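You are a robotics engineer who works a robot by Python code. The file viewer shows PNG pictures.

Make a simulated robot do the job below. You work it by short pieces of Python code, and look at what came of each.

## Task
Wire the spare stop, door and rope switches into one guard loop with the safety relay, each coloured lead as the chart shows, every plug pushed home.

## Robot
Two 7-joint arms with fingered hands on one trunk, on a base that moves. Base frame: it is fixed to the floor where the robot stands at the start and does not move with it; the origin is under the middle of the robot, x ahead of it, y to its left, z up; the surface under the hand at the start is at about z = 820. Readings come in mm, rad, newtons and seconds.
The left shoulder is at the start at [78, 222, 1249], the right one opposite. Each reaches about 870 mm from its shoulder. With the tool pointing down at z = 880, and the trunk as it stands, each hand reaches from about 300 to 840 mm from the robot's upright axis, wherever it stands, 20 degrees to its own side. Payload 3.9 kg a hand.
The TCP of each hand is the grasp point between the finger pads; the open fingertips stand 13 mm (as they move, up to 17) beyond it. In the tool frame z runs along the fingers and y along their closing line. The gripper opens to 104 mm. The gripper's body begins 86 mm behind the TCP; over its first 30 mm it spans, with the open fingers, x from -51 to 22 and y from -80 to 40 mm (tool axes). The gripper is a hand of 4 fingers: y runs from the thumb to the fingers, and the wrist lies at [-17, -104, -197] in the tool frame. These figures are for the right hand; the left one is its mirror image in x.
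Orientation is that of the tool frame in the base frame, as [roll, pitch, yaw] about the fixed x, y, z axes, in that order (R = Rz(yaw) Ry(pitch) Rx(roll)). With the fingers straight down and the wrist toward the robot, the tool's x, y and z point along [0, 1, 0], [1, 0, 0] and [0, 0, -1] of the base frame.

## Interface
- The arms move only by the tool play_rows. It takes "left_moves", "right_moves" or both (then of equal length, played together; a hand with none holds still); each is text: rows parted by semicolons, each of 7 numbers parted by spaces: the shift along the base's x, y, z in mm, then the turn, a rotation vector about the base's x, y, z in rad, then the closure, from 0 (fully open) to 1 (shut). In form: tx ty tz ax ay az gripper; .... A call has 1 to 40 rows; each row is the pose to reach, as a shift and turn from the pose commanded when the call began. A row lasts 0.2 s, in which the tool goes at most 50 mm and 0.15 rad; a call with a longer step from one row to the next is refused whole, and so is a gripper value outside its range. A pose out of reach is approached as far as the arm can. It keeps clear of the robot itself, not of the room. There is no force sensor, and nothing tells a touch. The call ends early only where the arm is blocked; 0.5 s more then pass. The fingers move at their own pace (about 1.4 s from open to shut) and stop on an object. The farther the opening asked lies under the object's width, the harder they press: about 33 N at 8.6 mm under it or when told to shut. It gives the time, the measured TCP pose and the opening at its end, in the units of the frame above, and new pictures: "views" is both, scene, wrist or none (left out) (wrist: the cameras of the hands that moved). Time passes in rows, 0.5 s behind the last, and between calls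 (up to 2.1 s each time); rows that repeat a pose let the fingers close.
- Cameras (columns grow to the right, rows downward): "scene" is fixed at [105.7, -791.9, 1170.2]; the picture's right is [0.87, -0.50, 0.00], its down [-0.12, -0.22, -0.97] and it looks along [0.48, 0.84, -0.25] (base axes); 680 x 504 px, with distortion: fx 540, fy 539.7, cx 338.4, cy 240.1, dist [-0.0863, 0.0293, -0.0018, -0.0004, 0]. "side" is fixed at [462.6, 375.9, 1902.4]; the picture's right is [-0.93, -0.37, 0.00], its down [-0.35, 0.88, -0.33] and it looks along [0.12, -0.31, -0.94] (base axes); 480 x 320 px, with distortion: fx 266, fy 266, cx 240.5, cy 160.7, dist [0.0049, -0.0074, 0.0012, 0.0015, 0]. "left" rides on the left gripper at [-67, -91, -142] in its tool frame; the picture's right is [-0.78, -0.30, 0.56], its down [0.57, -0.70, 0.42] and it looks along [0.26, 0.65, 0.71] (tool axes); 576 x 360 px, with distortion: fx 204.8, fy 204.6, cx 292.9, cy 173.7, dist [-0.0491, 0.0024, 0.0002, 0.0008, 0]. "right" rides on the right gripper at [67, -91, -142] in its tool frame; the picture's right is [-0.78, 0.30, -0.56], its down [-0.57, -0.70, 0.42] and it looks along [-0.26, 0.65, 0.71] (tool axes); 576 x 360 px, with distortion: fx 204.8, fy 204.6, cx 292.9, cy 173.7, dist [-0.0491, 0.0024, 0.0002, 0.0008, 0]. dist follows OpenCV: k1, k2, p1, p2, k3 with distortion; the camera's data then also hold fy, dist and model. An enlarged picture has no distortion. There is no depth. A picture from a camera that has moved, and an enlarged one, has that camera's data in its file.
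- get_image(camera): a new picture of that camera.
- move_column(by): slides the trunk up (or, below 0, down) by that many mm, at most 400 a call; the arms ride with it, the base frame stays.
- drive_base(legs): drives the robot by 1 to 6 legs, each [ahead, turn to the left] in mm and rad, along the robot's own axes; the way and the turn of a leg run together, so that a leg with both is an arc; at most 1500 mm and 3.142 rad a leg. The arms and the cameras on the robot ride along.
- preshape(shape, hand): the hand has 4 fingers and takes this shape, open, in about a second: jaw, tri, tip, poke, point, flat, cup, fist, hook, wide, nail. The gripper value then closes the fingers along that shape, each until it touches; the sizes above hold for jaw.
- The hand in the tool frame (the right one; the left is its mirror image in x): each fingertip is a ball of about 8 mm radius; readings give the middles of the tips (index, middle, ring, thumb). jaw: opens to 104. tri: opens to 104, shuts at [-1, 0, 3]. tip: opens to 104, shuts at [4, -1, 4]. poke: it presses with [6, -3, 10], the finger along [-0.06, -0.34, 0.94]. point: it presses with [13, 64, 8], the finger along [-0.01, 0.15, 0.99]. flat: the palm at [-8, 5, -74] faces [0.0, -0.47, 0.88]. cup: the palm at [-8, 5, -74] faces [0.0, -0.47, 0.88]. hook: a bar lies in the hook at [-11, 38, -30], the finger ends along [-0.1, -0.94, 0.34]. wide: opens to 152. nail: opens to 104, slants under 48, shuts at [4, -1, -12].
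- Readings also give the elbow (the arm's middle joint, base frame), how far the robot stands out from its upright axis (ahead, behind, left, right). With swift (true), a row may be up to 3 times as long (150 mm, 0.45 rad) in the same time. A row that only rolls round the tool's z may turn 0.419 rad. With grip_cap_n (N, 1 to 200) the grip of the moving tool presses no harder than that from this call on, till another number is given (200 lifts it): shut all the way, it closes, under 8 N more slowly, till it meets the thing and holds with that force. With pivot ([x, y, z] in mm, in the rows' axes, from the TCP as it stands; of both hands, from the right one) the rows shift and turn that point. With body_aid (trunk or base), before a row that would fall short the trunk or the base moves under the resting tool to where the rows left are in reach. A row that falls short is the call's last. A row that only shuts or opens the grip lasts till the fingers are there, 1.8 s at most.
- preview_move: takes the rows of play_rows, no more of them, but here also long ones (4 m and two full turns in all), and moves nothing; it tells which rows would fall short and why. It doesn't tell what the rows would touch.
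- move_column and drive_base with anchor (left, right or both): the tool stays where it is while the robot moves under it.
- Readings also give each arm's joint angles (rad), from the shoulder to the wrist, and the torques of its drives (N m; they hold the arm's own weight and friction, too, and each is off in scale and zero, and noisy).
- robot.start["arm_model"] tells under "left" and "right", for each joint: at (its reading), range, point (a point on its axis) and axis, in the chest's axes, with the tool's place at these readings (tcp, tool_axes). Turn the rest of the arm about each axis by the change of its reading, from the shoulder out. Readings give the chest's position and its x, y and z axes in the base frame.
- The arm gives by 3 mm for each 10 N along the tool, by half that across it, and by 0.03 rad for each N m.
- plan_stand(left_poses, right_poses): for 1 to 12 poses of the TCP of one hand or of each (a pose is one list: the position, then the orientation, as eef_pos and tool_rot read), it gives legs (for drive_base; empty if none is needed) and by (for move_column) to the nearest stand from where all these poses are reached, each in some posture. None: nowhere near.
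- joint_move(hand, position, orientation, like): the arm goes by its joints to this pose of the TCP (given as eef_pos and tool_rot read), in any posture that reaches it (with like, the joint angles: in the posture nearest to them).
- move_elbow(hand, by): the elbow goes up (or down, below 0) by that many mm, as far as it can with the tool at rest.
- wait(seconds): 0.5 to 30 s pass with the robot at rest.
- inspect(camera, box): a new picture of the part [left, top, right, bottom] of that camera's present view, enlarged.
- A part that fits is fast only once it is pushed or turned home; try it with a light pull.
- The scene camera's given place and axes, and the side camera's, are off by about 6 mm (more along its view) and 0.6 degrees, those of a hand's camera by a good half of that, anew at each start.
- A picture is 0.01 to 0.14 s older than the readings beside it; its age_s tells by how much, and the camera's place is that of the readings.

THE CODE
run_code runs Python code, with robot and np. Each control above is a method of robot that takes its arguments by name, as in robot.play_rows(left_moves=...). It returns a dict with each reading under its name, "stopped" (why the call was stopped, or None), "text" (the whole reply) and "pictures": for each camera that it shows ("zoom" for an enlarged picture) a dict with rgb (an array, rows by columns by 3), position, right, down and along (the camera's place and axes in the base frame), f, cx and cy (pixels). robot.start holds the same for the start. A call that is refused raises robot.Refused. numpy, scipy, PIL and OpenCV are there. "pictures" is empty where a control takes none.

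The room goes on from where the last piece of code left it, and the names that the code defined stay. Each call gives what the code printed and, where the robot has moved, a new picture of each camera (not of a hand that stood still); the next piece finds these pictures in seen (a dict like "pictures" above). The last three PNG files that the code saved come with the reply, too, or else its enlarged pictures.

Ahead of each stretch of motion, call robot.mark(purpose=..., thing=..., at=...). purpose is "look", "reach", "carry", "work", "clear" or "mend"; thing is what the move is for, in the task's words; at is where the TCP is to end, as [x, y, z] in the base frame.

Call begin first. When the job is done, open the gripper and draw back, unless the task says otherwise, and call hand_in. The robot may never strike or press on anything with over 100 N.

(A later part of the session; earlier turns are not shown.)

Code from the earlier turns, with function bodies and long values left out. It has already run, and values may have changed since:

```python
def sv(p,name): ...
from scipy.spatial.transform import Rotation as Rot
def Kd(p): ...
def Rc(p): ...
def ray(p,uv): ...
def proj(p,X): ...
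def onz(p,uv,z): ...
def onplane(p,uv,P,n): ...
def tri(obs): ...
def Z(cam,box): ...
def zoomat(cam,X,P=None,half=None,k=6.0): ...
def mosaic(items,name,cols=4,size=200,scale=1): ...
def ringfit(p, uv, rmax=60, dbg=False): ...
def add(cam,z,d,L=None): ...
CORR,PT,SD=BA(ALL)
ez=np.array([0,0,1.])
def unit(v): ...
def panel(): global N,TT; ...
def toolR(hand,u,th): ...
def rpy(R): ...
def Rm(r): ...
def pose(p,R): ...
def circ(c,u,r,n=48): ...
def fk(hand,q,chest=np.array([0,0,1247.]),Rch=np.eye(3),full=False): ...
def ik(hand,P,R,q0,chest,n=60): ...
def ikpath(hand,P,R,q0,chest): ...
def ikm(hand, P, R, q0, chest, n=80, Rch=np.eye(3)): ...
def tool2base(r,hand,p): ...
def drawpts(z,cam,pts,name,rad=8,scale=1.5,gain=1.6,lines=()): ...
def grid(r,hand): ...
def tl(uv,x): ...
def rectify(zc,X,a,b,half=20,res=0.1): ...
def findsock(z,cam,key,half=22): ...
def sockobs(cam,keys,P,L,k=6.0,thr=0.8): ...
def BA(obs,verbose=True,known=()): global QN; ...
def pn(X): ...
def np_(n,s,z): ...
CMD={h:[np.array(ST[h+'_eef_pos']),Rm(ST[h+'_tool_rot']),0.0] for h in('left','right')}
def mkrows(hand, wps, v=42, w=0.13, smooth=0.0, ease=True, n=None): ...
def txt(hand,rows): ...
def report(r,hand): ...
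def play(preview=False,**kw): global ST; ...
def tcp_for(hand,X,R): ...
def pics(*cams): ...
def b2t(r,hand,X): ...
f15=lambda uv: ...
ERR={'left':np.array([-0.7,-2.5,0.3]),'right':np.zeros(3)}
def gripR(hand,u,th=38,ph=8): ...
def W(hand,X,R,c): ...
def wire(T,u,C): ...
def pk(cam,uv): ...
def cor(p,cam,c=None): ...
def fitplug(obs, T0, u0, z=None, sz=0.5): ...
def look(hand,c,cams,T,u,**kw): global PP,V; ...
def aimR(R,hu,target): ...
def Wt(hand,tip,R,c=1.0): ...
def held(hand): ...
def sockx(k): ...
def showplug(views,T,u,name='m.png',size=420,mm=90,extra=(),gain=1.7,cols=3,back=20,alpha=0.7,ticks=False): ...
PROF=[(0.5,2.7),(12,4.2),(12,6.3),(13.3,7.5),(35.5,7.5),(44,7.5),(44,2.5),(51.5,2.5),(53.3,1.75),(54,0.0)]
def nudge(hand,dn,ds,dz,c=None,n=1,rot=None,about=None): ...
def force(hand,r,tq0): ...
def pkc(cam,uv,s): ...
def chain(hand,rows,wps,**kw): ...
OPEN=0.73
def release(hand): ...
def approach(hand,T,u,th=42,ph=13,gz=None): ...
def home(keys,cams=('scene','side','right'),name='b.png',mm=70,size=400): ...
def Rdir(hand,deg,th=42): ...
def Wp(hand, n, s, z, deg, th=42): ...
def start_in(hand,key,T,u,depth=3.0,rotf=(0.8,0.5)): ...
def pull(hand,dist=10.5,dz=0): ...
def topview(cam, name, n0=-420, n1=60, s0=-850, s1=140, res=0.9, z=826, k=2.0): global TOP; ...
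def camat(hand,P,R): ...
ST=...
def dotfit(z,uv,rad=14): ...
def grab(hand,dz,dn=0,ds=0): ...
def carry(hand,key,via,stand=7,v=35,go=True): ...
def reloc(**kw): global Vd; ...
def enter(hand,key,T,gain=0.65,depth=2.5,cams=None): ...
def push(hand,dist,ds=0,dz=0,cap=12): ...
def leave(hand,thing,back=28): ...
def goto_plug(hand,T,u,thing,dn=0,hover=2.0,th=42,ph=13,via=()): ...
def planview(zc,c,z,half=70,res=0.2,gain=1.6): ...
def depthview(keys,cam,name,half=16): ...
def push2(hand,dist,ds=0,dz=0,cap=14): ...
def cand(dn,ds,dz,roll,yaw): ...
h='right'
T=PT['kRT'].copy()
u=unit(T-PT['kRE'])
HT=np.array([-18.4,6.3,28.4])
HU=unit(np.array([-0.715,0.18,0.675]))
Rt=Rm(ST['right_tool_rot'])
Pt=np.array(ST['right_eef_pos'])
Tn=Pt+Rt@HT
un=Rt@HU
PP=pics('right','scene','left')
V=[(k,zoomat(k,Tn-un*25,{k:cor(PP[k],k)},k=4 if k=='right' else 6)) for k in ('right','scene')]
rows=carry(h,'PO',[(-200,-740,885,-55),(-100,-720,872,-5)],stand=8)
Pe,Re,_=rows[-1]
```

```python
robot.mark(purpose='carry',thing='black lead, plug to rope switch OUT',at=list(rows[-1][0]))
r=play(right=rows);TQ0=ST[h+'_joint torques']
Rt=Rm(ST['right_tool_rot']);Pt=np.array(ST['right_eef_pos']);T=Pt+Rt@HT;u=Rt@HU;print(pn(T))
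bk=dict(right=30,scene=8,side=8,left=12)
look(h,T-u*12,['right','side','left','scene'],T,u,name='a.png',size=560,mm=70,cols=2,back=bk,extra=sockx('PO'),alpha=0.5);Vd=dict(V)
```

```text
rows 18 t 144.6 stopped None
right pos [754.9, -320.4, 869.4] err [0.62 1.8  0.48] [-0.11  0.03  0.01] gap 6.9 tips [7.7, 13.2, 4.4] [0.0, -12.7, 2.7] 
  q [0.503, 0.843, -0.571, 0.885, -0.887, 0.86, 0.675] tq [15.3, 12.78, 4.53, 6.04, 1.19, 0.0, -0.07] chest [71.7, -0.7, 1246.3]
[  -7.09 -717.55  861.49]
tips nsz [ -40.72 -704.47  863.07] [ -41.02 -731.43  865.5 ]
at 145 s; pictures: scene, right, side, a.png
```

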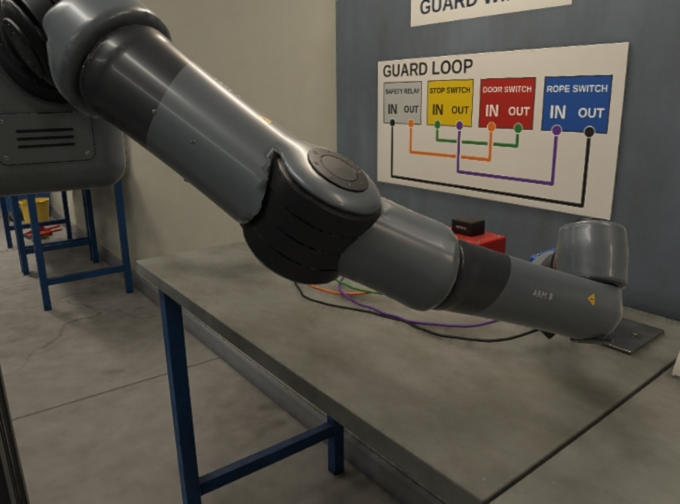

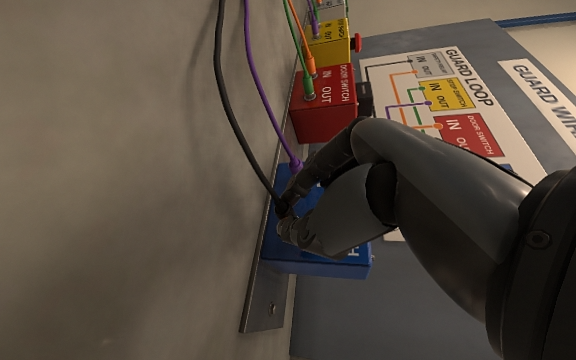

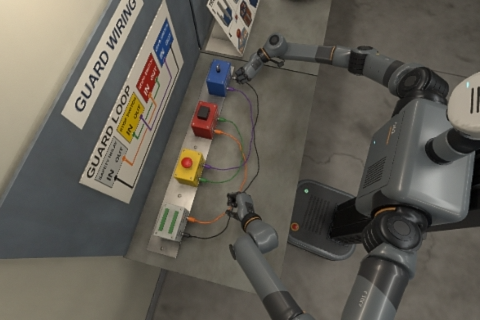

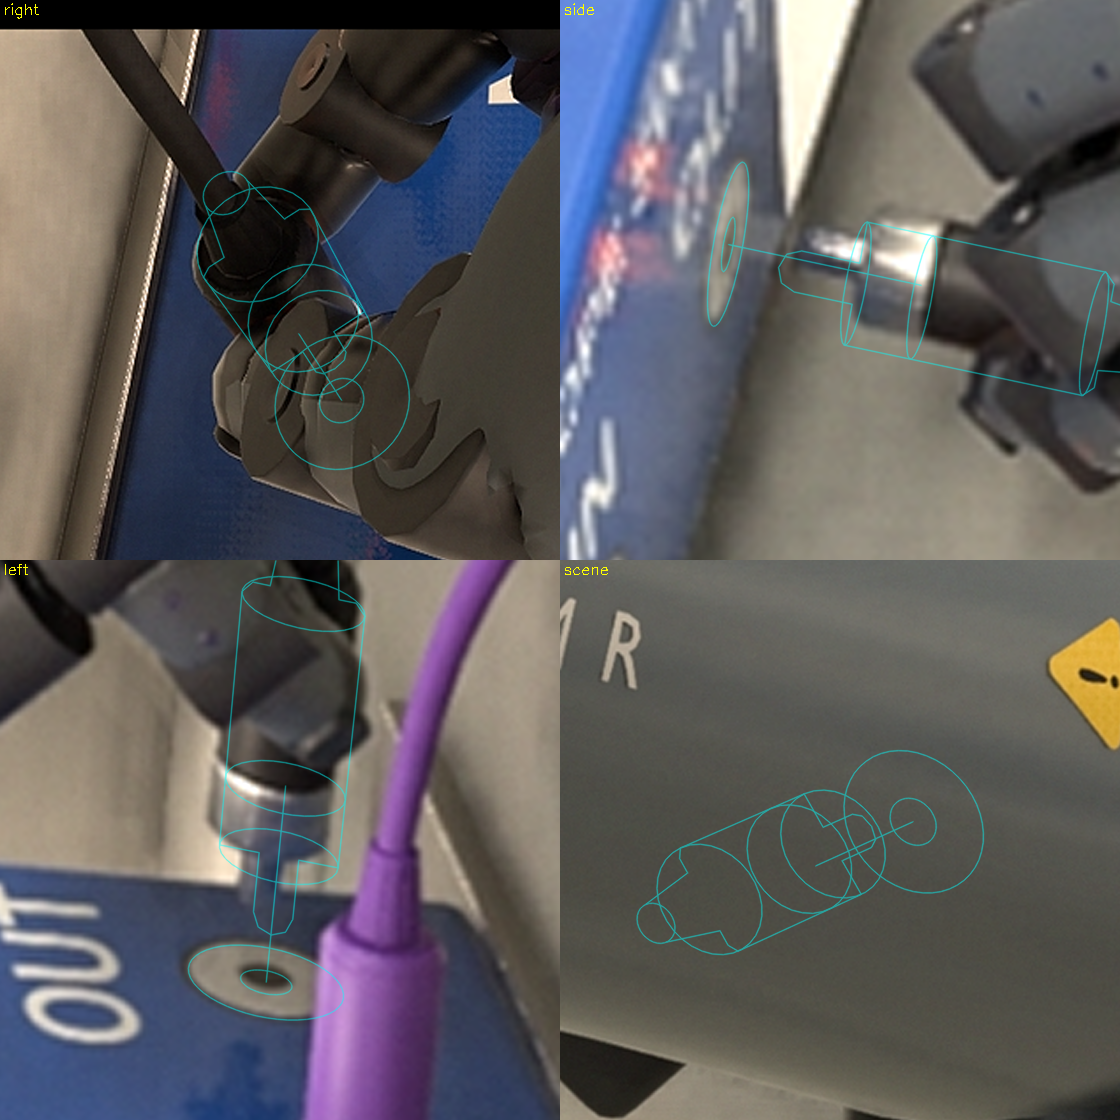

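```python
showplug([v for v in V if v[0] in('side','left')],T,u,name='a.png',size=680,mm=45,cols=2,back=3,extra=sockx('PO'),alpha=0.15,gain=1.9)
```

```text
at 145 s; pictures: a.png
```

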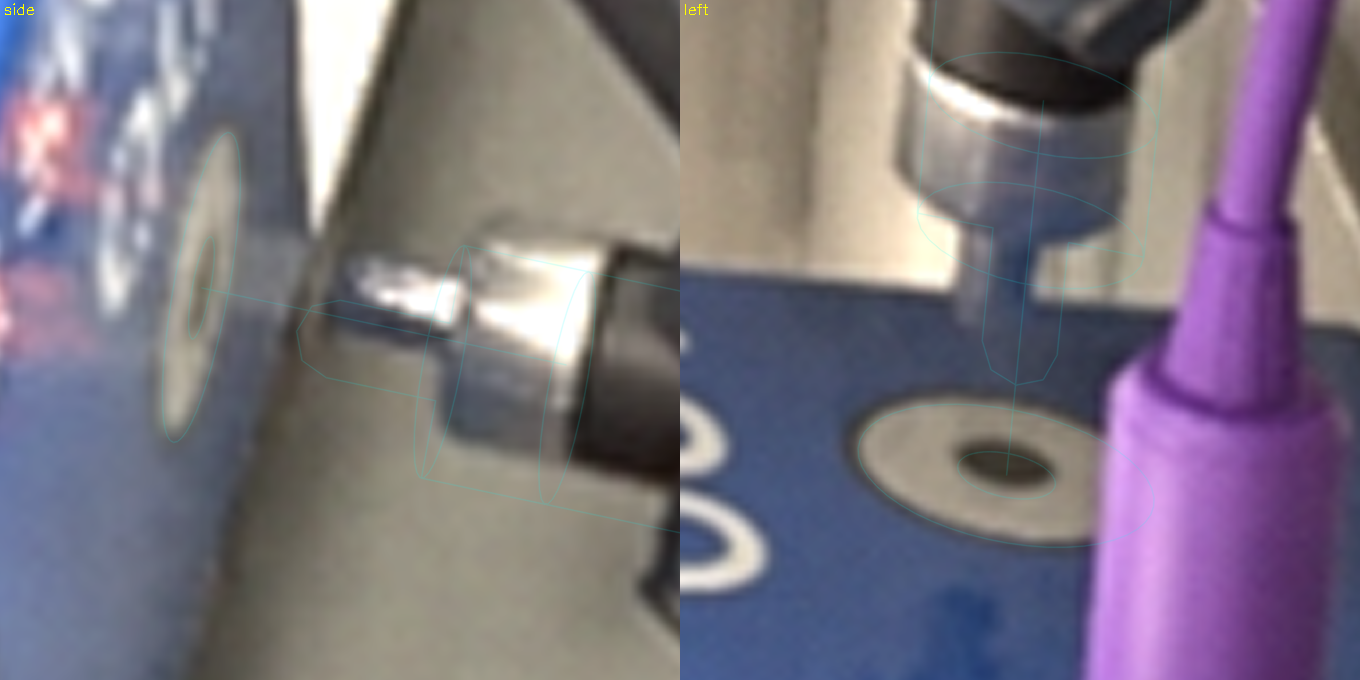

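```python
print(PROF)
sF=PROF[5][0];sB=PROF[4][0];print(sF,sB)
obs=[pkc('side',(322,290),54),pkc('side',(467,326),sF),pkc('side',(594,354),sB),pkc('left',(993,347),54),pkc('left',(1008,187),sF),pkc('left',(1023,72),sB)]
T2,u2=fitplug(obs,T,u);print(pn(T2)-pn(PT['PO']),u2@N,u2@TT,u2[2])
showplug(V[:3],T2,u2,name='a.png',size=460,mm=60,cols=3,back=dict(right=30,side=8,left=8),extra=sockx('PO'),alpha=0.45,gain=1.9)
```

```text
[(0.5, 2.7), (12, 4.2), (12, 6.3), (13.3, 7.5), (35.5, 7.5), (44, 7.5), (44, 2.5), (51.5, 2.5), (53.3, 1.75), (54, 0.0)]
44 35.5
fit res mm [0.15, 0.19, 0.05, 0.09, 0.6, 0.23]
[-8.35 -0.62  1.62] 0.9997052002805241 -0.023283507171468605 0.00688409949620092
at 145 s; pictures: a.png
```

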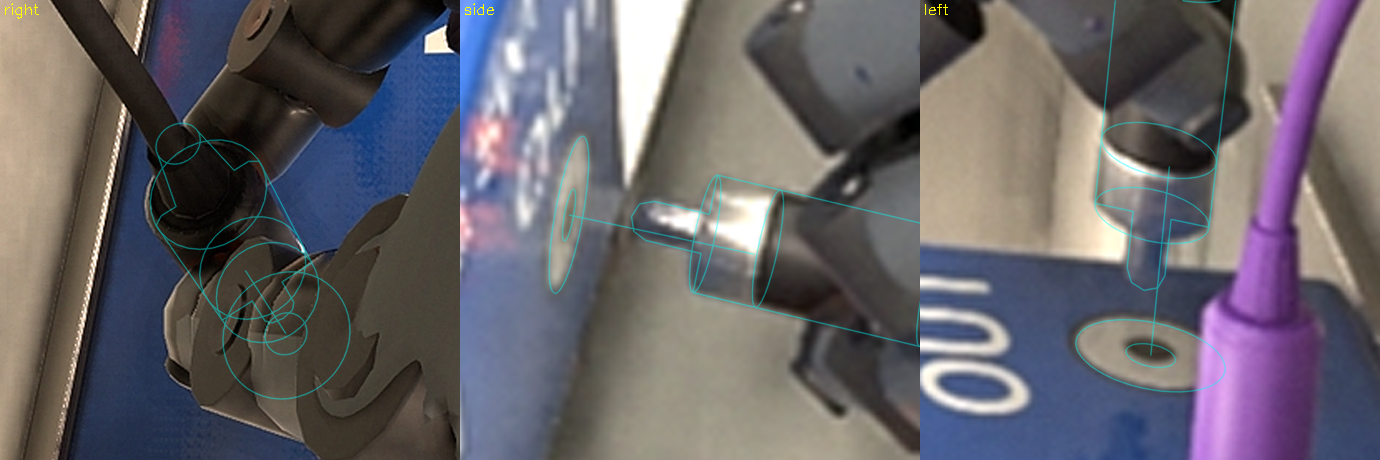

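```python
T,u=T2,u2
robot.mark(purpose='work',thing='black lead, plug into rope switch OUT',at=list(CMD[h][0]+N*19))
enter(h,'PO',T,gain=0.85,depth=3)
Te=PT['PO']+N*3
look(h,Te-u*12,['side','left','right'],Te,N,name='a.png',size=460,mm=60,cols=3,back=dict(right=30,side=10,left=10),extra=sockx('PO'),alpha=0.35,gain=1.9);Vd=dict(V)
```

```text
rows 3 t 146.1 stopped None
right pos [764.9, -320.5, 867.7] err [-0.54 -0.37  0.16] [-0.11  0.03  0.01] gap 6.7 tips [7.7, 13.2, 4.4] [0.0, -12.7, 2.7] 
  q [0.545, 0.815, -0.585, 0.815, -0.885, 0.878, 0.656] tq [17.72, 11.74, 4.5, 5.43, 1.42, -0.14, -0.24] chest [69.0, -0.2, 1247.7]
force [ 3.6   0.9  -0.16]
moved [ 9.31 -1.56 -2.66] tip should be [ 0.96 -2.18 -1.04]
tips nsz [ -30.83 -705.93  861.37] [ -31.13 -732.89  863.8 ]
at 146 s; pictures: scene, right, side, a.png
```

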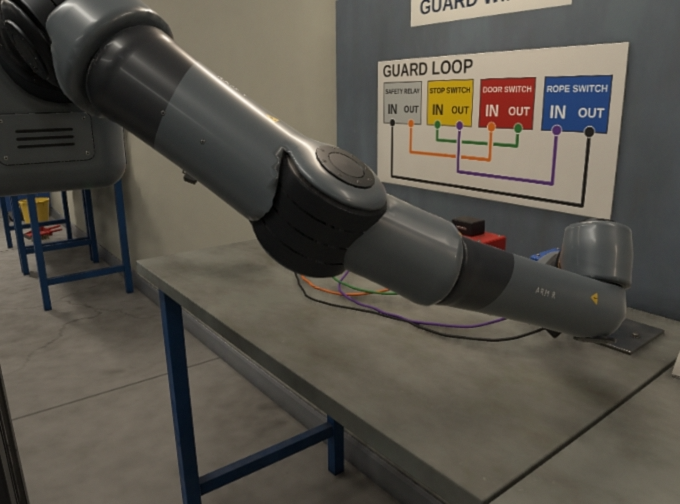

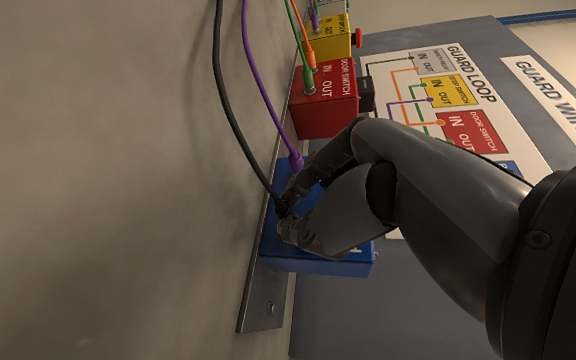

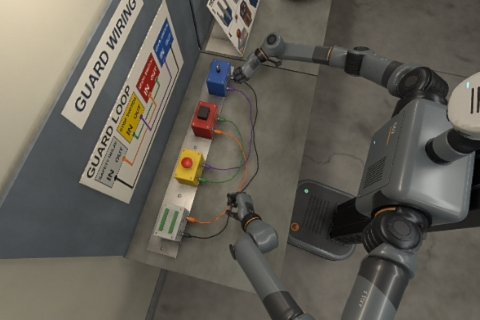

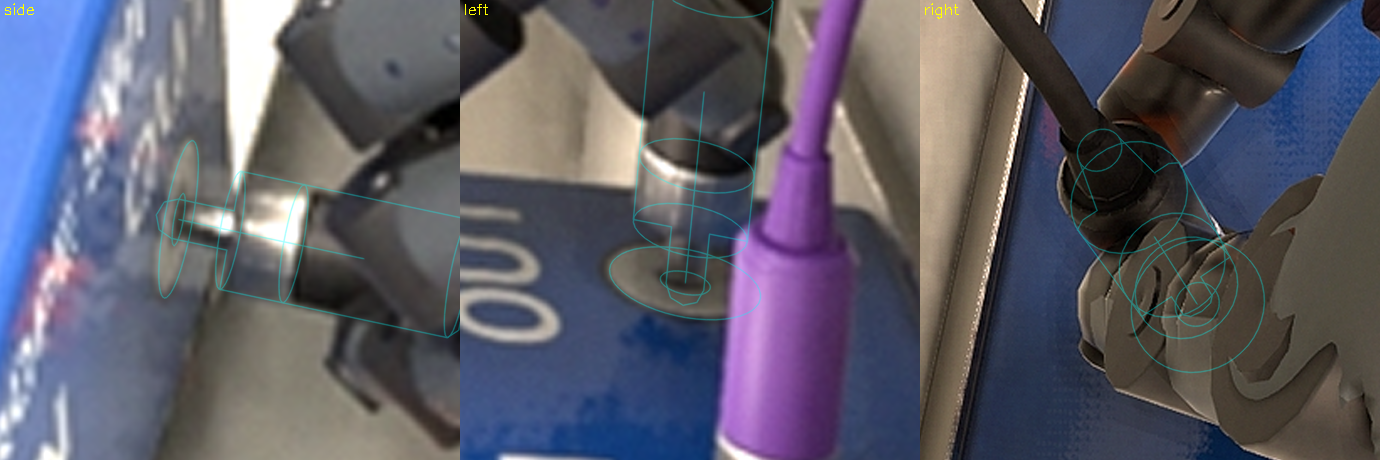

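```python
showplug([v for v in V if v[0] in('side','left')],Te,N,name='a.png',size=680,mm=45,cols=2,back=8,extra=sockx('PO'),alpha=0.12,gain=2.0)
```

```text
at 146 s; pictures: a.png
```

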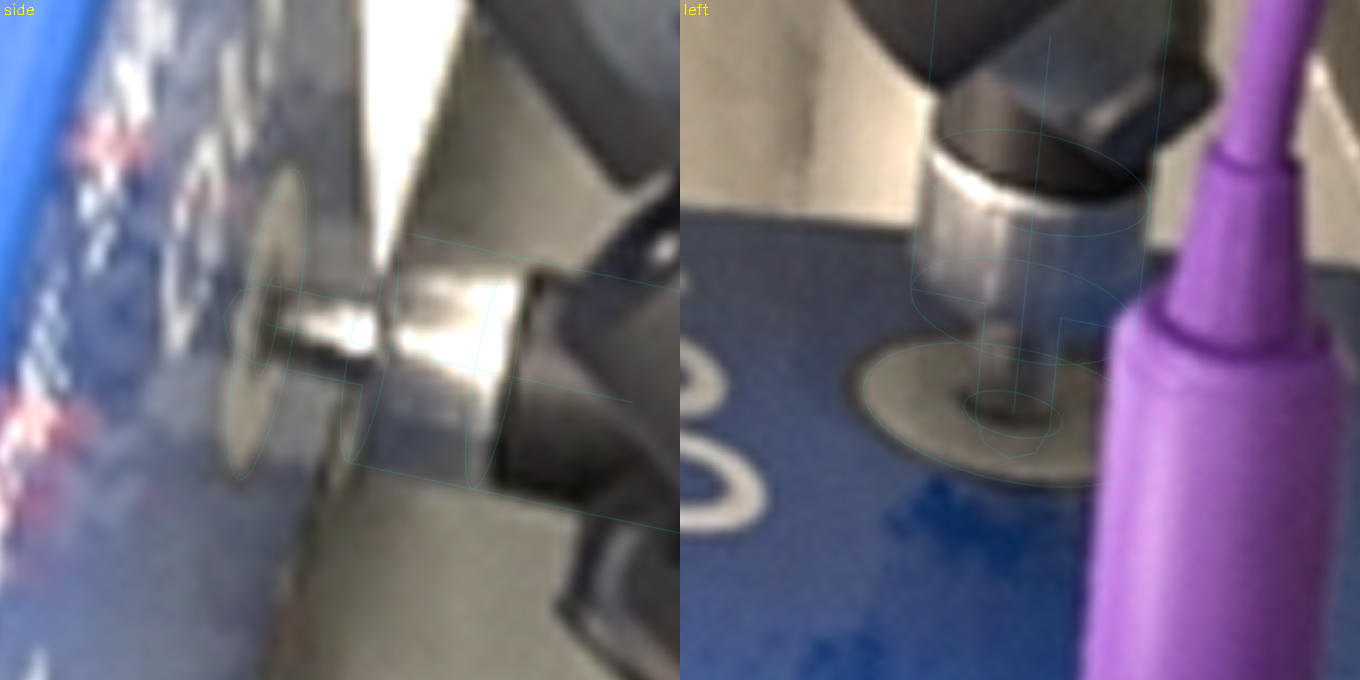

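```python
push2(h,17,0,-0.8)
depthview(['PO','PI','DO'],'side','a.png')
Te=PT['PO']+N*10
look(h,Te-u*20,['side','left','right'],Te,N,name='b.png',size=460,mm=70,cols=3,back=dict(right=30,side=20,left=20),extra=sockx('PO'),alpha=0.3,gain=1.9);Vd=dict(V)
```

```text
rows 7 t 148.8 stopped None
right pos [773.7, -319.9, 868.0] err [-8.59 -2.08  1.26] [-0.16  0.21 -0.  ] gap 6.1 tips [8.2, 10.4, 4.8] [-1.1, -10.7, 2.4] 
  q [0.6, 0.78, -0.604, 0.73, -0.883, 0.899, 0.642] tq [24.97, 9.38, 5.68, 8.11, 2.31, -1.12, -0.56] chest [68.3, -0.6, 1248.4]
force [15.86  3.86  1.05]
tips nsz [ -22.64 -709.14  860.62] [ -21.39 -731.8   865.35]
at 149 s; pictures: scene, right, side, a.png, b.png
```

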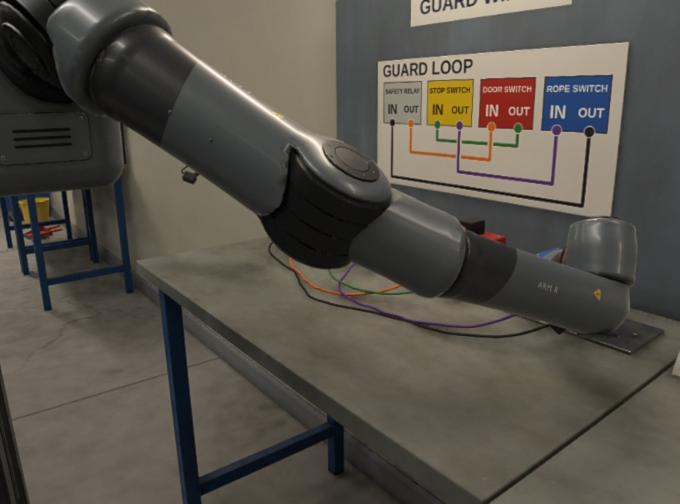

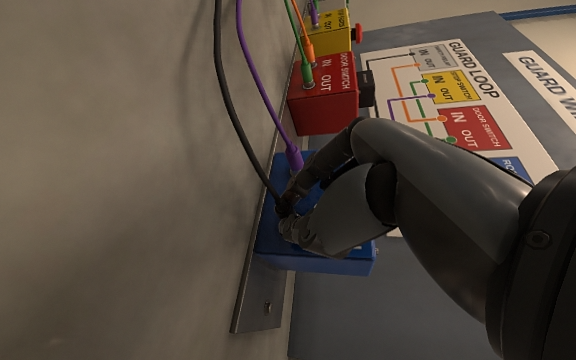

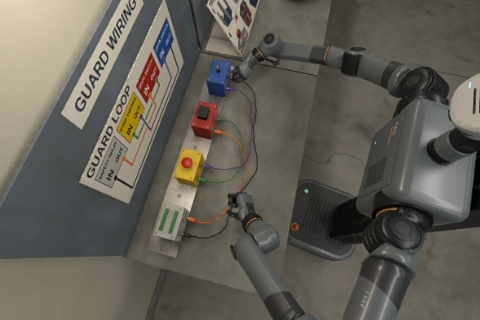

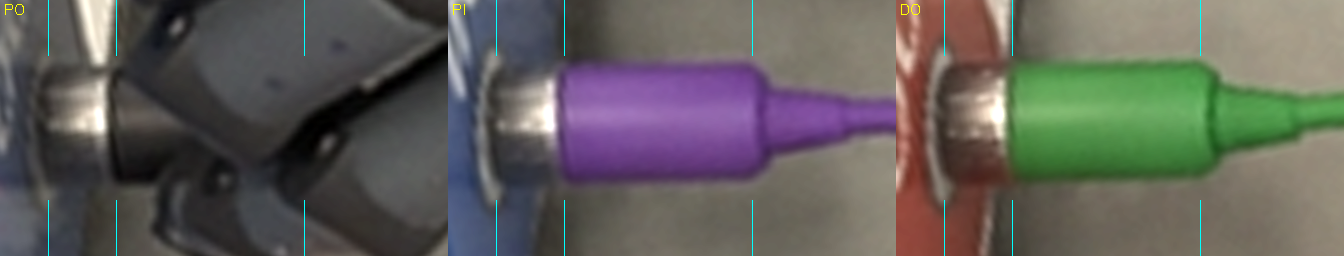

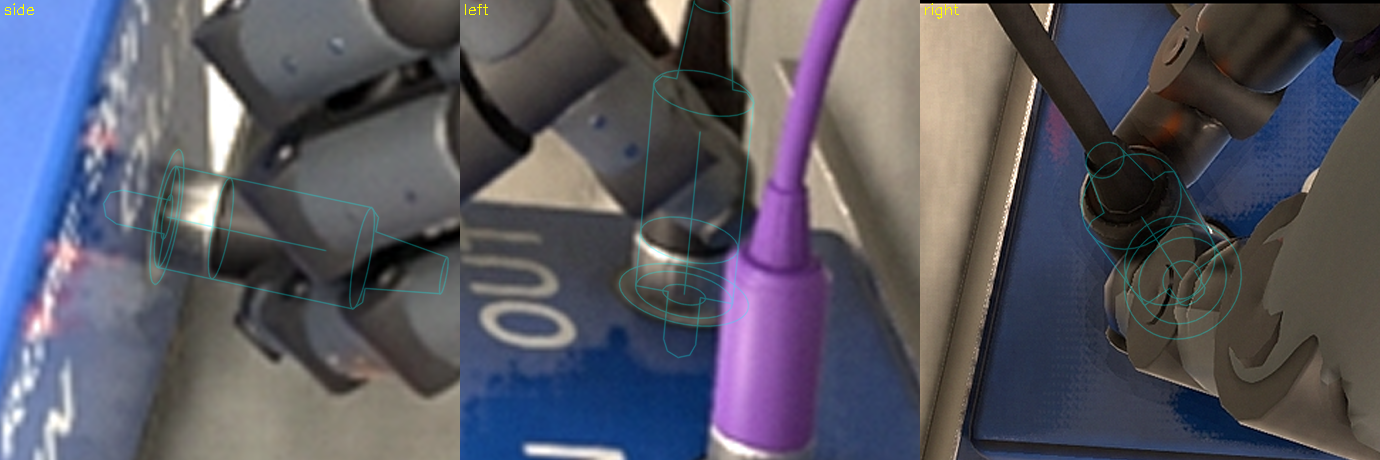

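```python
robot.mark(purpose='work',thing='black lead, light pull on plug in rope switch OUT',at=list(CMD[h][0]-N*12.5))
pull(h,12.5,dz=0.6)
depthview(['PO','PI','DO'],'side','a.png')
```

```text
rows 2 t 149.7 stopped None
right pos [771.3, -319.0, 867.6] err [1.4  0.52 0.26] [-0.07 -0.21 -0.08] gap 6.3 tips [8.3, 12.1, 4.7] [-1.7, -12.1, 1.7] 
  q [0.562, 0.801, -0.59, 0.787, -0.881, 0.876, 0.648] tq [13.72, 11.13, 3.41, 6.24, 0.96, 0.82, 0.05] chest [72.2, -0.1, 1247.7]
force [-2.88  2.39 -0.95]
at 150 s; pictures: scene, left, side, a.png
```

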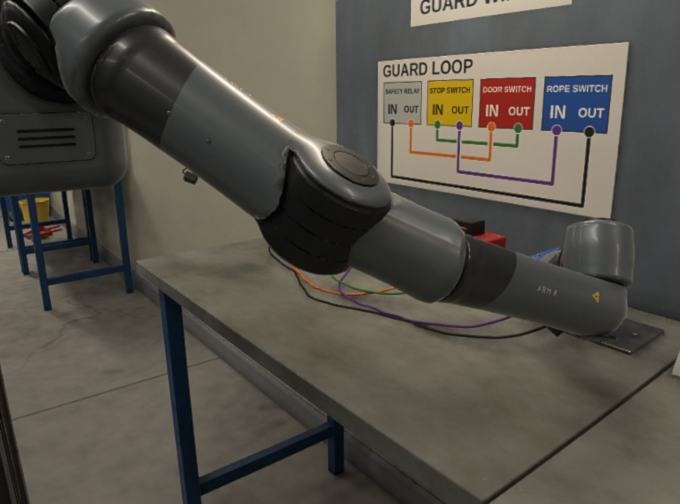

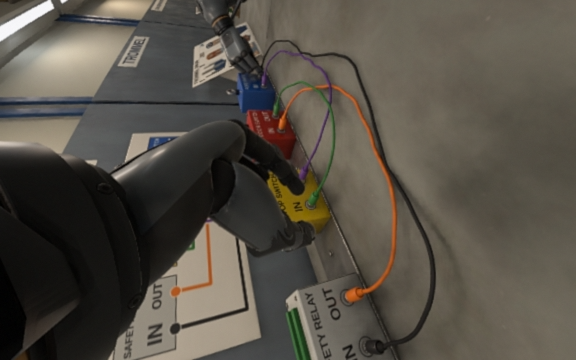

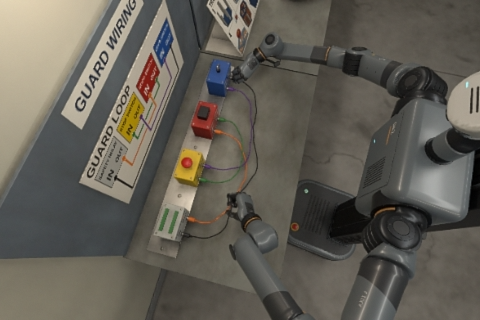

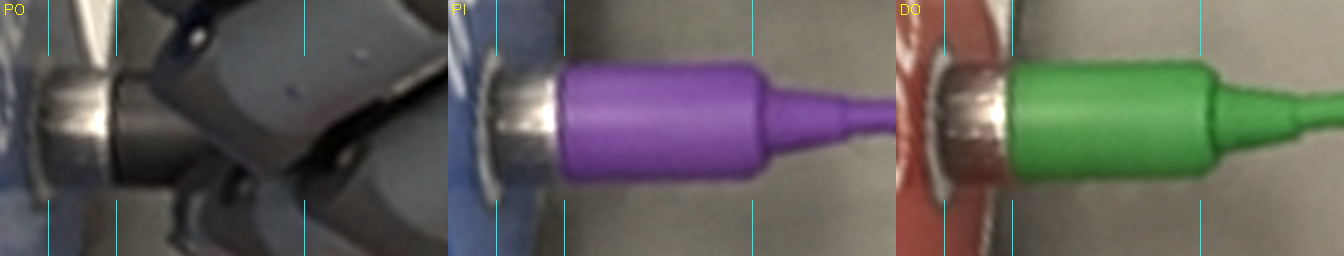

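```python
P,R,c=CMD[h]
rows=chain(h,release(h)+[(P-N*10+ez*11,R,OPEN),(P-N*30+ez*30,R,OPEN)],[(P-N*70+ez*70,R,0.5),(P-N*170+ez*140,R,0.0)],smooth=0.6)
play(preview=True,right=rows)
robot.mark(purpose='clear',thing='black lead, plug in rope switch OUT',at=list(rows[-1][0]))
r=play(right=rows)
depthview(['RI','RO','SI','SO','DI','DO','PI','PO'],'side','a.png')
_=topview('side','b.png',k=3)
```

```text
11 rows every row is in reach
right fingertips at the last pose, as now bent (base frame): [[599.0, -329.0, 1000.0], [571.0, -352.0, 1056.0], [581.0, -356.0, 1074.0], [603.0, -354.0, 1005.0]]
rows 11 t 153.3 stopped None
right pos [601.6, -341.3, 1006.3] err [ 0.12  1.34 -1.04] [-0.09 -0.09 -0.18] gap 90.8 tips [12.3, 54.1, 4.1] [-1.0, -57.7, 1.9] 
  q [-0.204, 1.34, -0.066, 1.728, -0.796, 0.752, 0.953] tq [7.36, 13.23, 6.25, 3.81, 1.31, -0.04, -0.11] chest [70.2, 0.3, 1246.9]
at 154 s; pictures: scene, right, side, a.png, b.png
```

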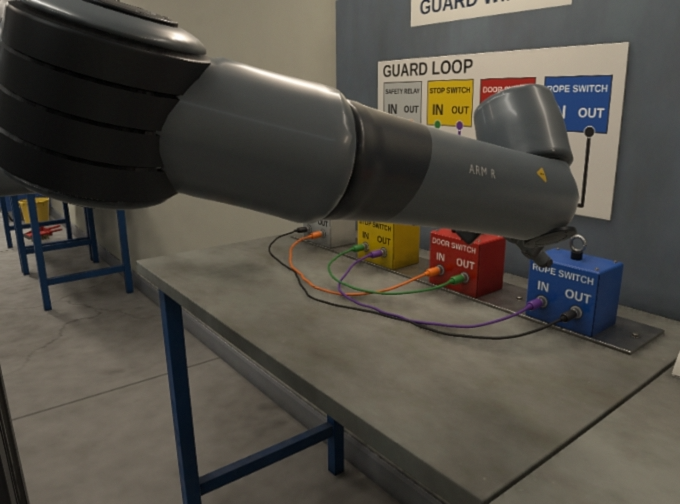

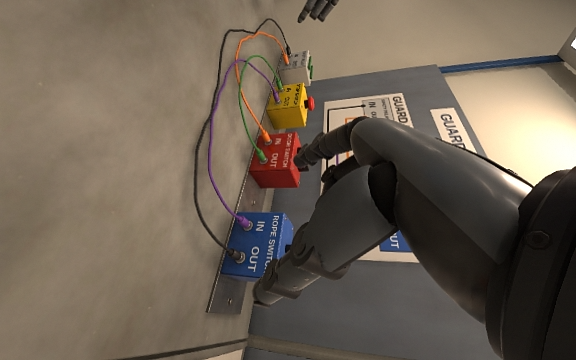

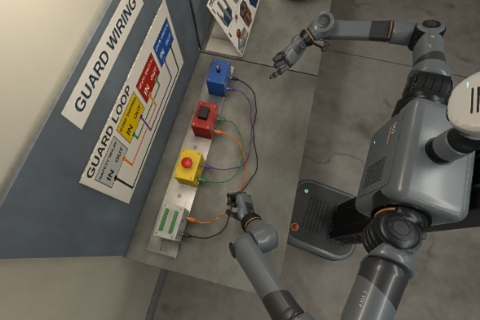

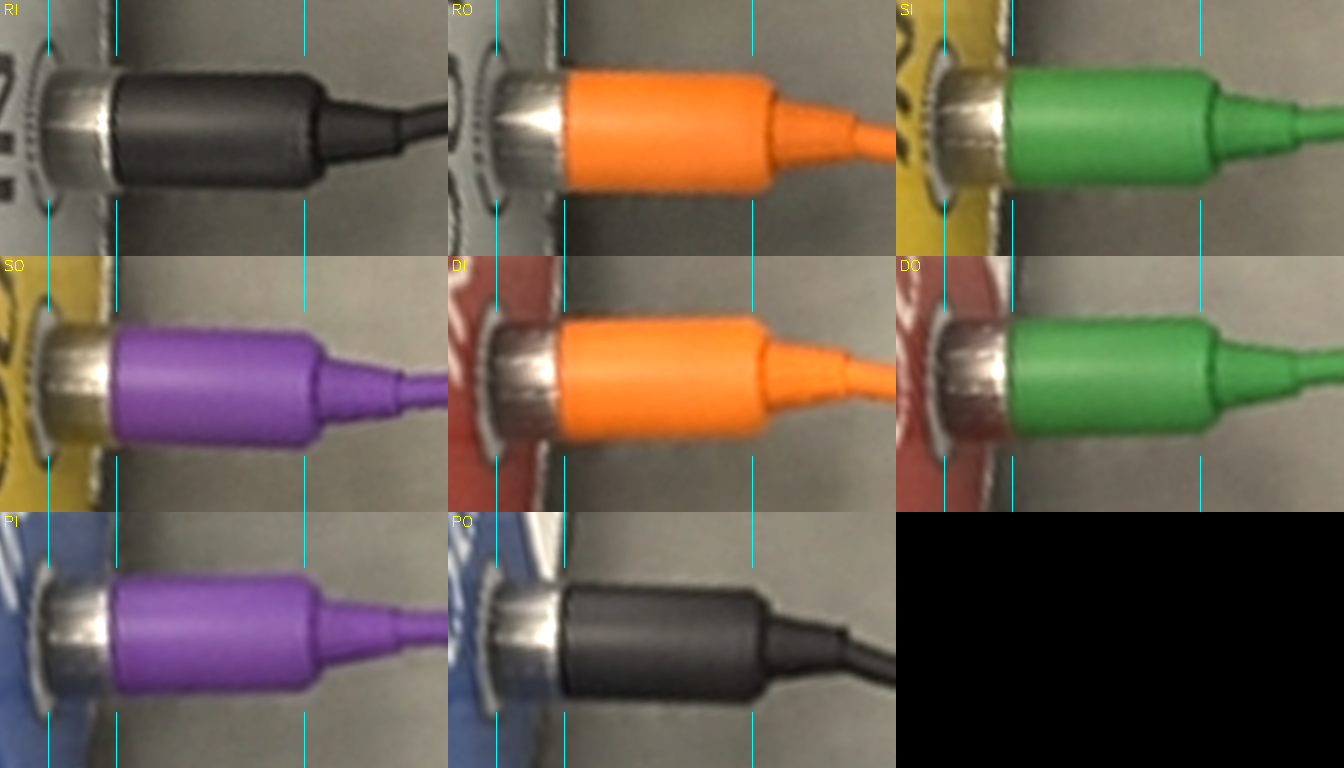

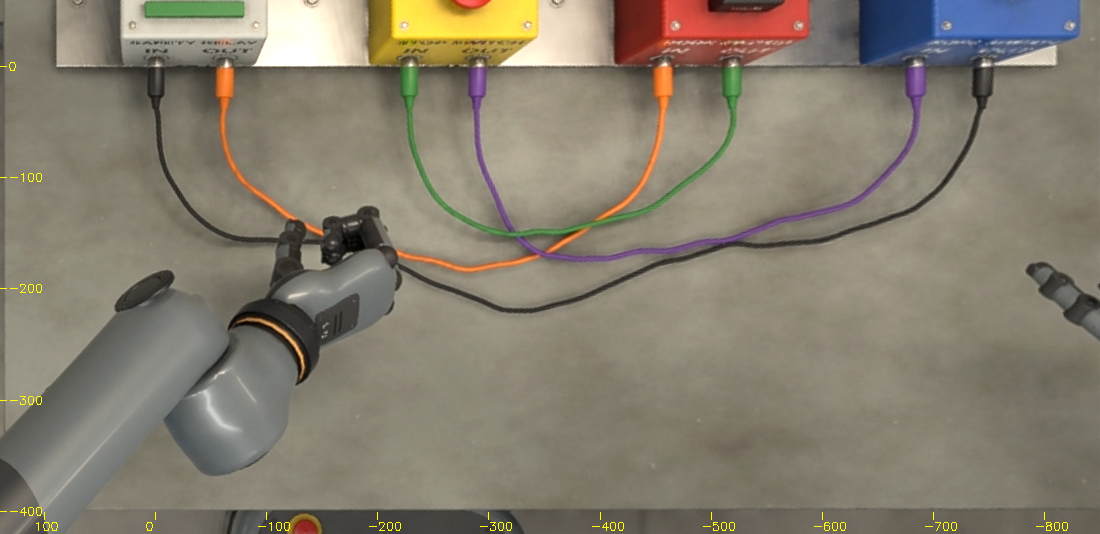

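```python
depthview(['RI','RO','SI','SO','DI','DO','PI','PO'],'right','a.png')
depthview(['RI','RO','SI','SO','DI','DO','PI','PO'],'scene','b.png')
home(['RO','RI'],cams=('left','scene','right'),name='c.png',mm=60,size=440)
```

```text
at 154 s; pictures: a.png, b.png, c.png
```

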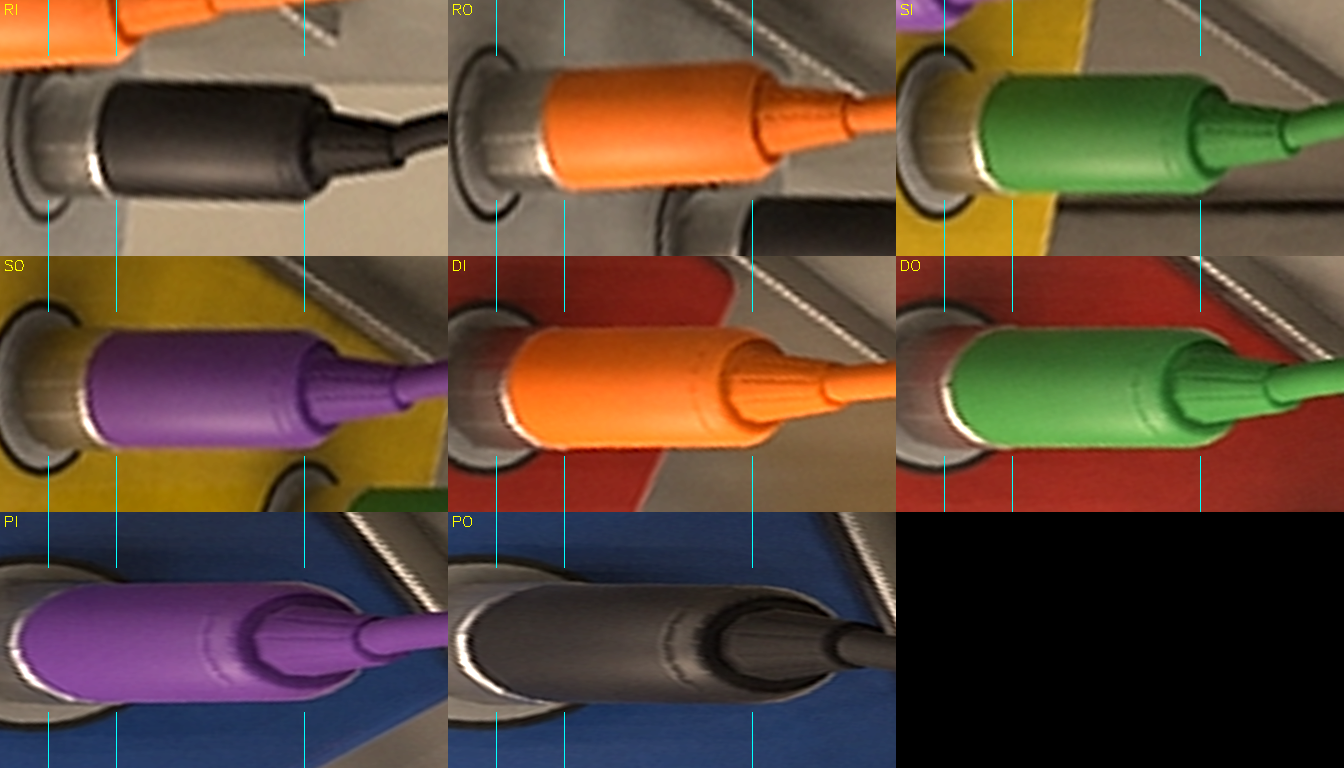

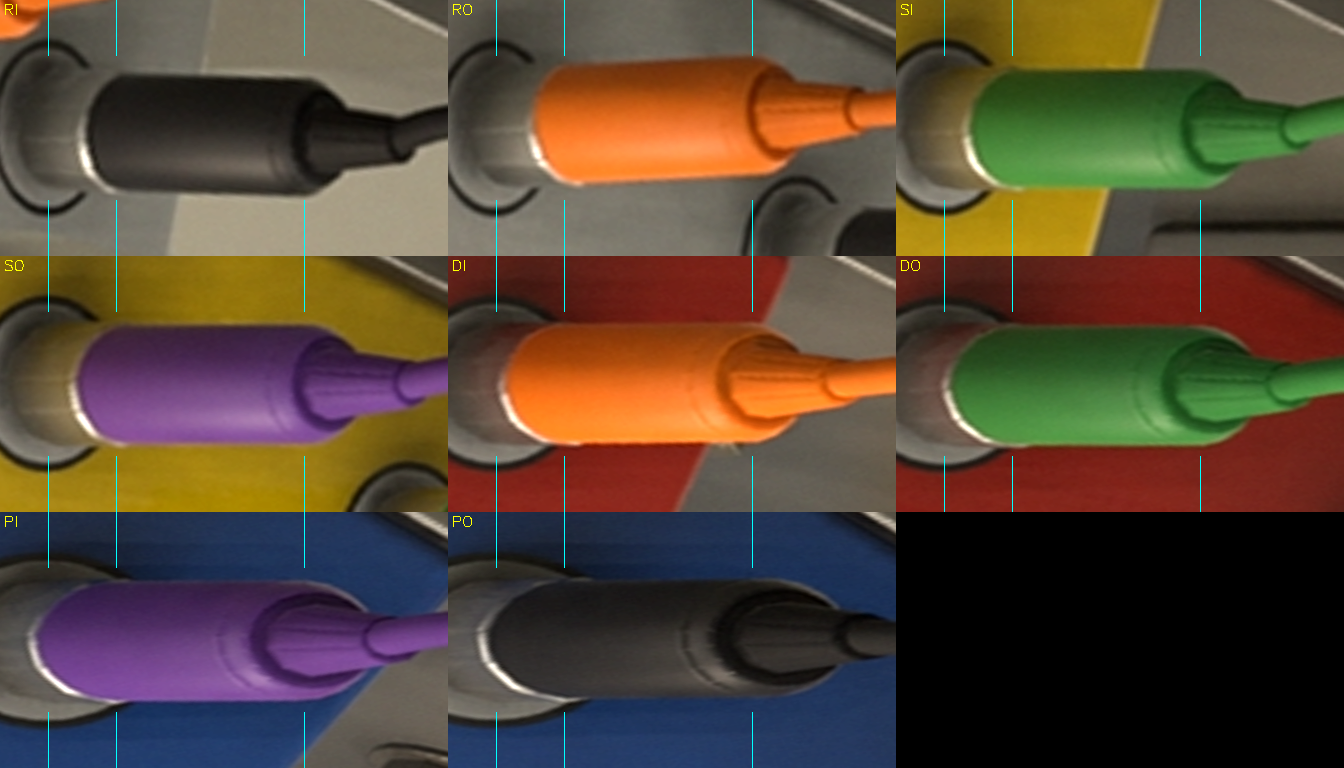

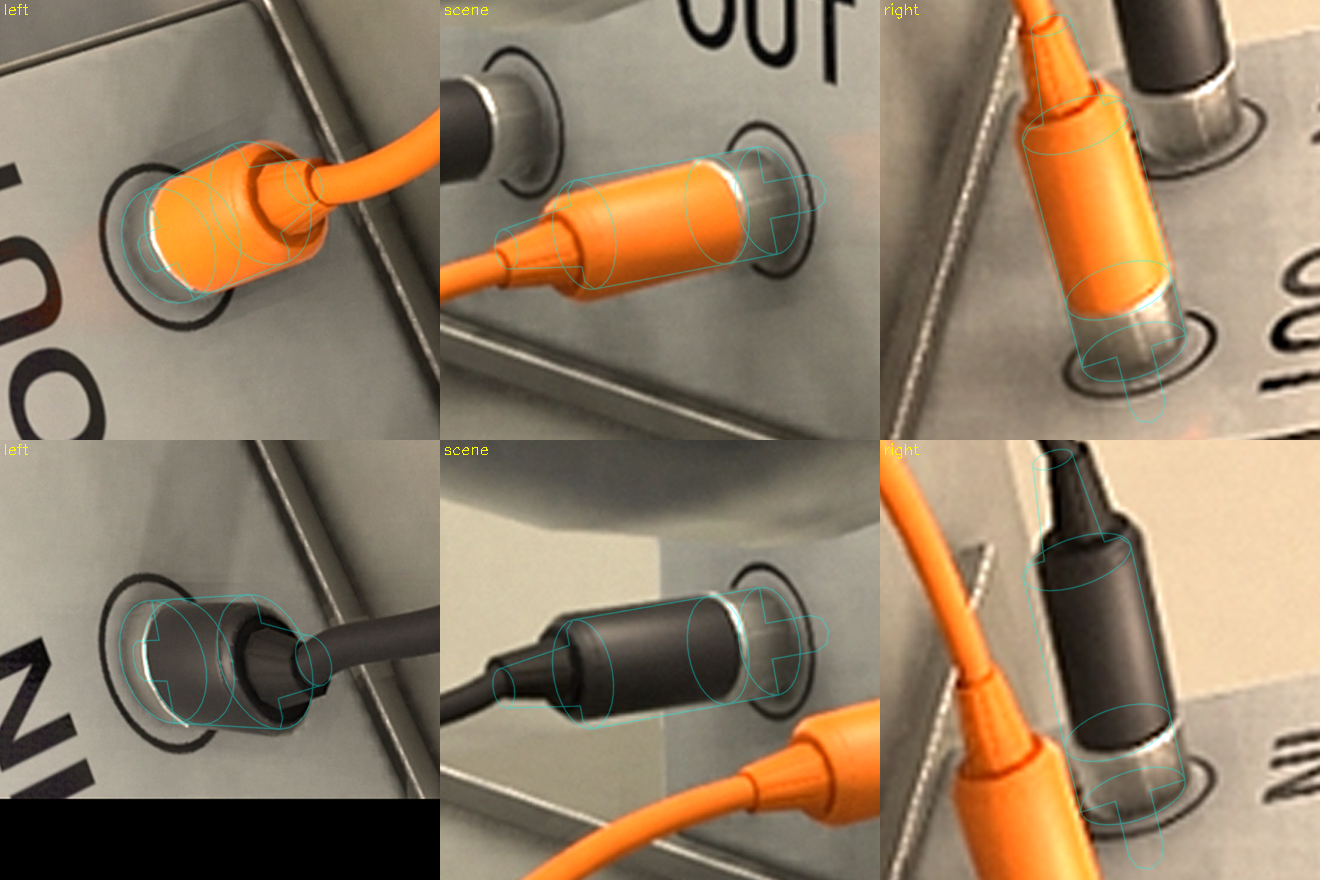

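```python
home(['PO','PI'],cams=('left','scene','side'),name='a.png',mm=60,size=440)
depthview(['PO','PI','DO'],'left','b.png')
```

```text
at 154 s; pictures: a.png, b.png
```

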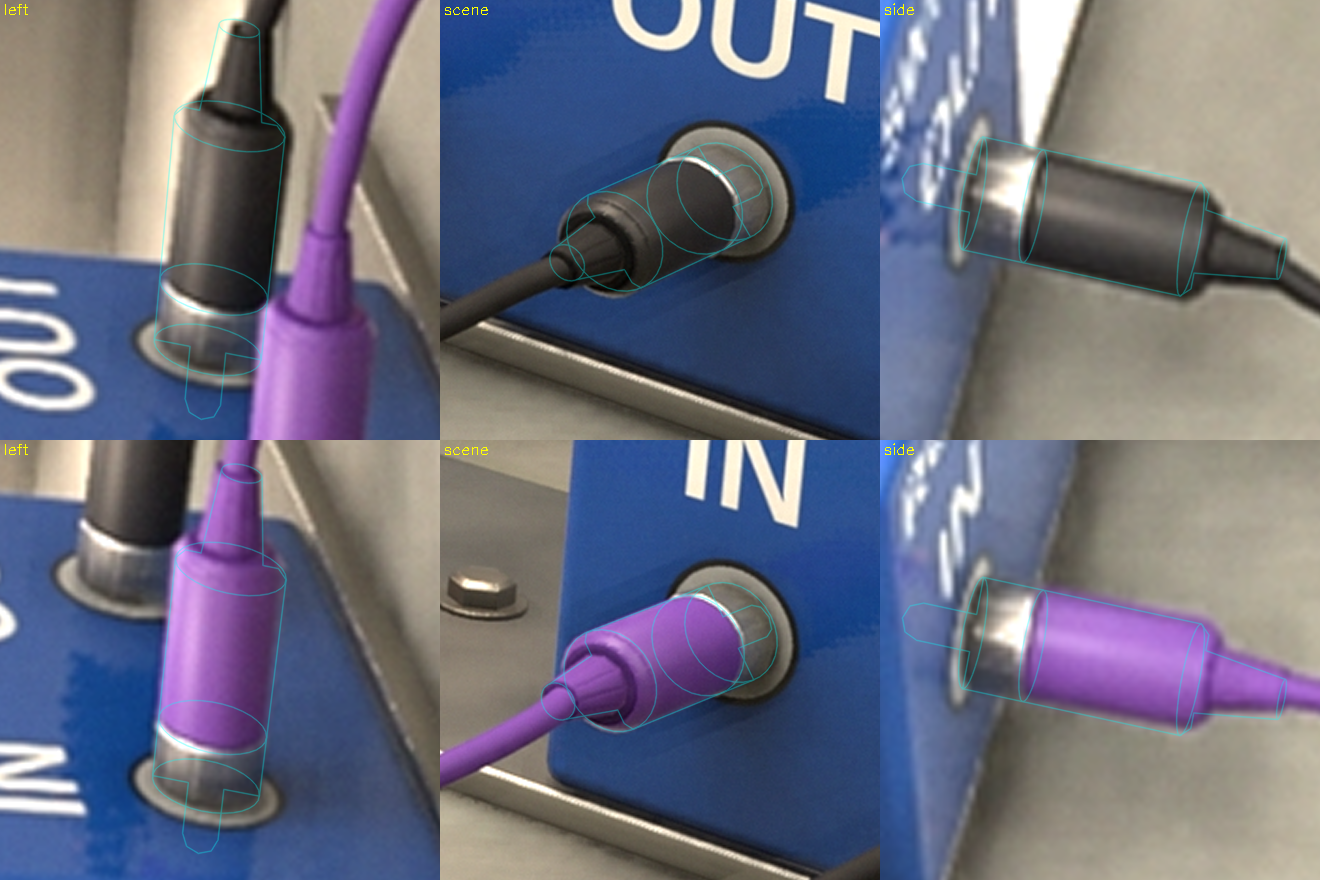

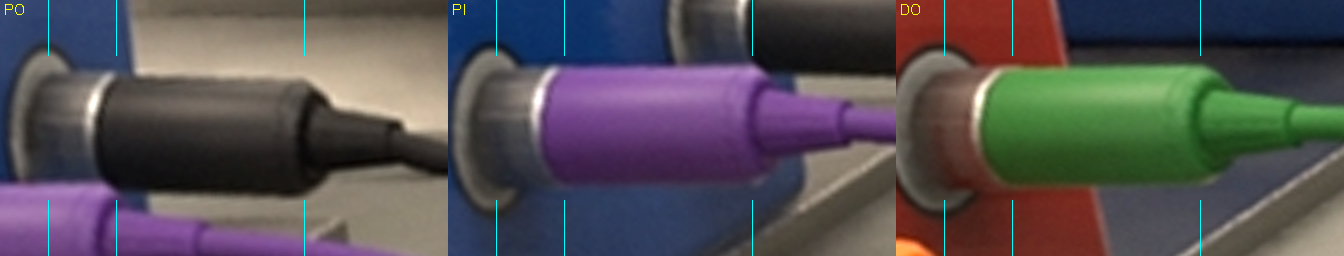

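```python
h='left';P,R,c=CMD[h]
rows=mkrows(h,[(P-N*40+TT*40+ez*60,R,0.0)])
t=robot.preview_move(left_moves=txt(h,rows))['text'];print(len(rows),t)
if 'every row' in t:
    robot.mark(purpose='clear',thing='left hand, away from the leads',at=list(rows[-1][0]))
    r=play(left=rows)
    depthview(['RI','RO','SI','SO','DI','DO','PI','PO'],'side','a.png')
    _=topview('side','b.png',k=3,n1=140)
```

```text
7 left hand would fall short: row 2, 3, 4, 5, 6, 7 (row 2: joint 3 at its end (1 is at the shoulder); short by 5.0 mm and 0.0 rad; another posture of the arm reaches the last pose; with body_aid the robot looks for a place from which the rows are in reach)
left fingertips at the last pose, as now bent (base frame): [[516.0, 259.0, 1009.0], [492.0, 278.0, 1059.0], [500.0, 284.0, 1078.0], [512.0, 303.0, 1016.0]]
at 154 s; pictures: scene, side
```

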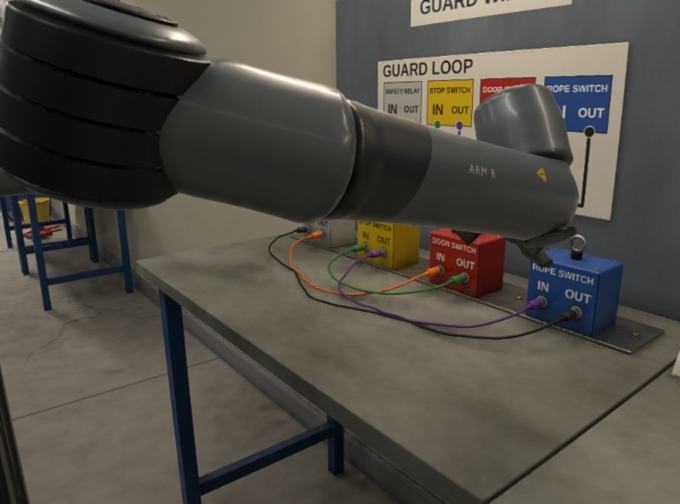

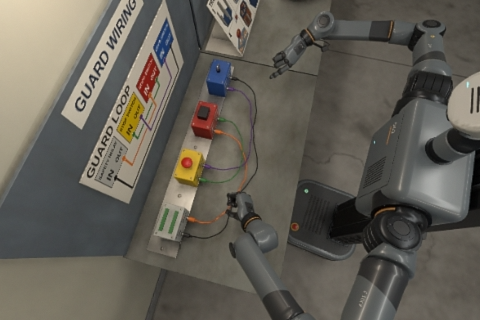

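```python
C={}
for dn,ds,dz,roll,yaw in [(0,-30,40,0,0),(-20,-50,40,0,0),(-30,-30,40,-10,0),(-30,0,40,-15,0),(-30,-30,40,0,10),(-30,-30,40,0,-10),(-30,-30,40,10,0),(-20,-60,40,-10,0),(0,-40,40,-10,0)]:
    R2=Rot.from_rotvec(ez*np.radians(yaw)).as_matrix()@Rot.from_rotvec(N*np.radians(roll)).as_matrix()@R
    rows=mkrows(h,[(P+N*dn+TT*ds+ez*dz,R2,0.0)]);C[(dn,ds,dz,roll,yaw)]=rows
    print((dn,ds,dz,roll,yaw),len(rows),robot.preview_move(left_moves=txt(h,rows))['text'].split('\n')[0][:130])
```

```text
(0, -30, 40, 0, 0) 7 every row is in reach
(-20, -50, 40, 0, 0) 7 every row is in reach
(-30, -30, 40, -10, 0) 7 every row is in reach
(-30, 0, 40, -15, 0) 7 left hand would fall short: row 5, 6, 7 (row 5: joint 3, 7 at its end (1 is at the shoulder); short by 11.0 mm and 0.052 rad; anot
(-30, -30, 40, 0, 10) 7 every row is in reach
(-30, -30, 40, 0, -10) 7 left hand would fall short: row 4, 5, 6, 7 (row 4: joint 3, 7 at its end (1 is at the shoulder); short by 10.0 mm and 0.035 rad; a
(-30, -30, 40, 10, 0) 7 every row is in reach
(-20, -60, 40, -10, 0) 7 every row is in reach
(0, -40, 40, -10, 0) 7 every row is in reach
at 154 s; pictures: scene, side
```

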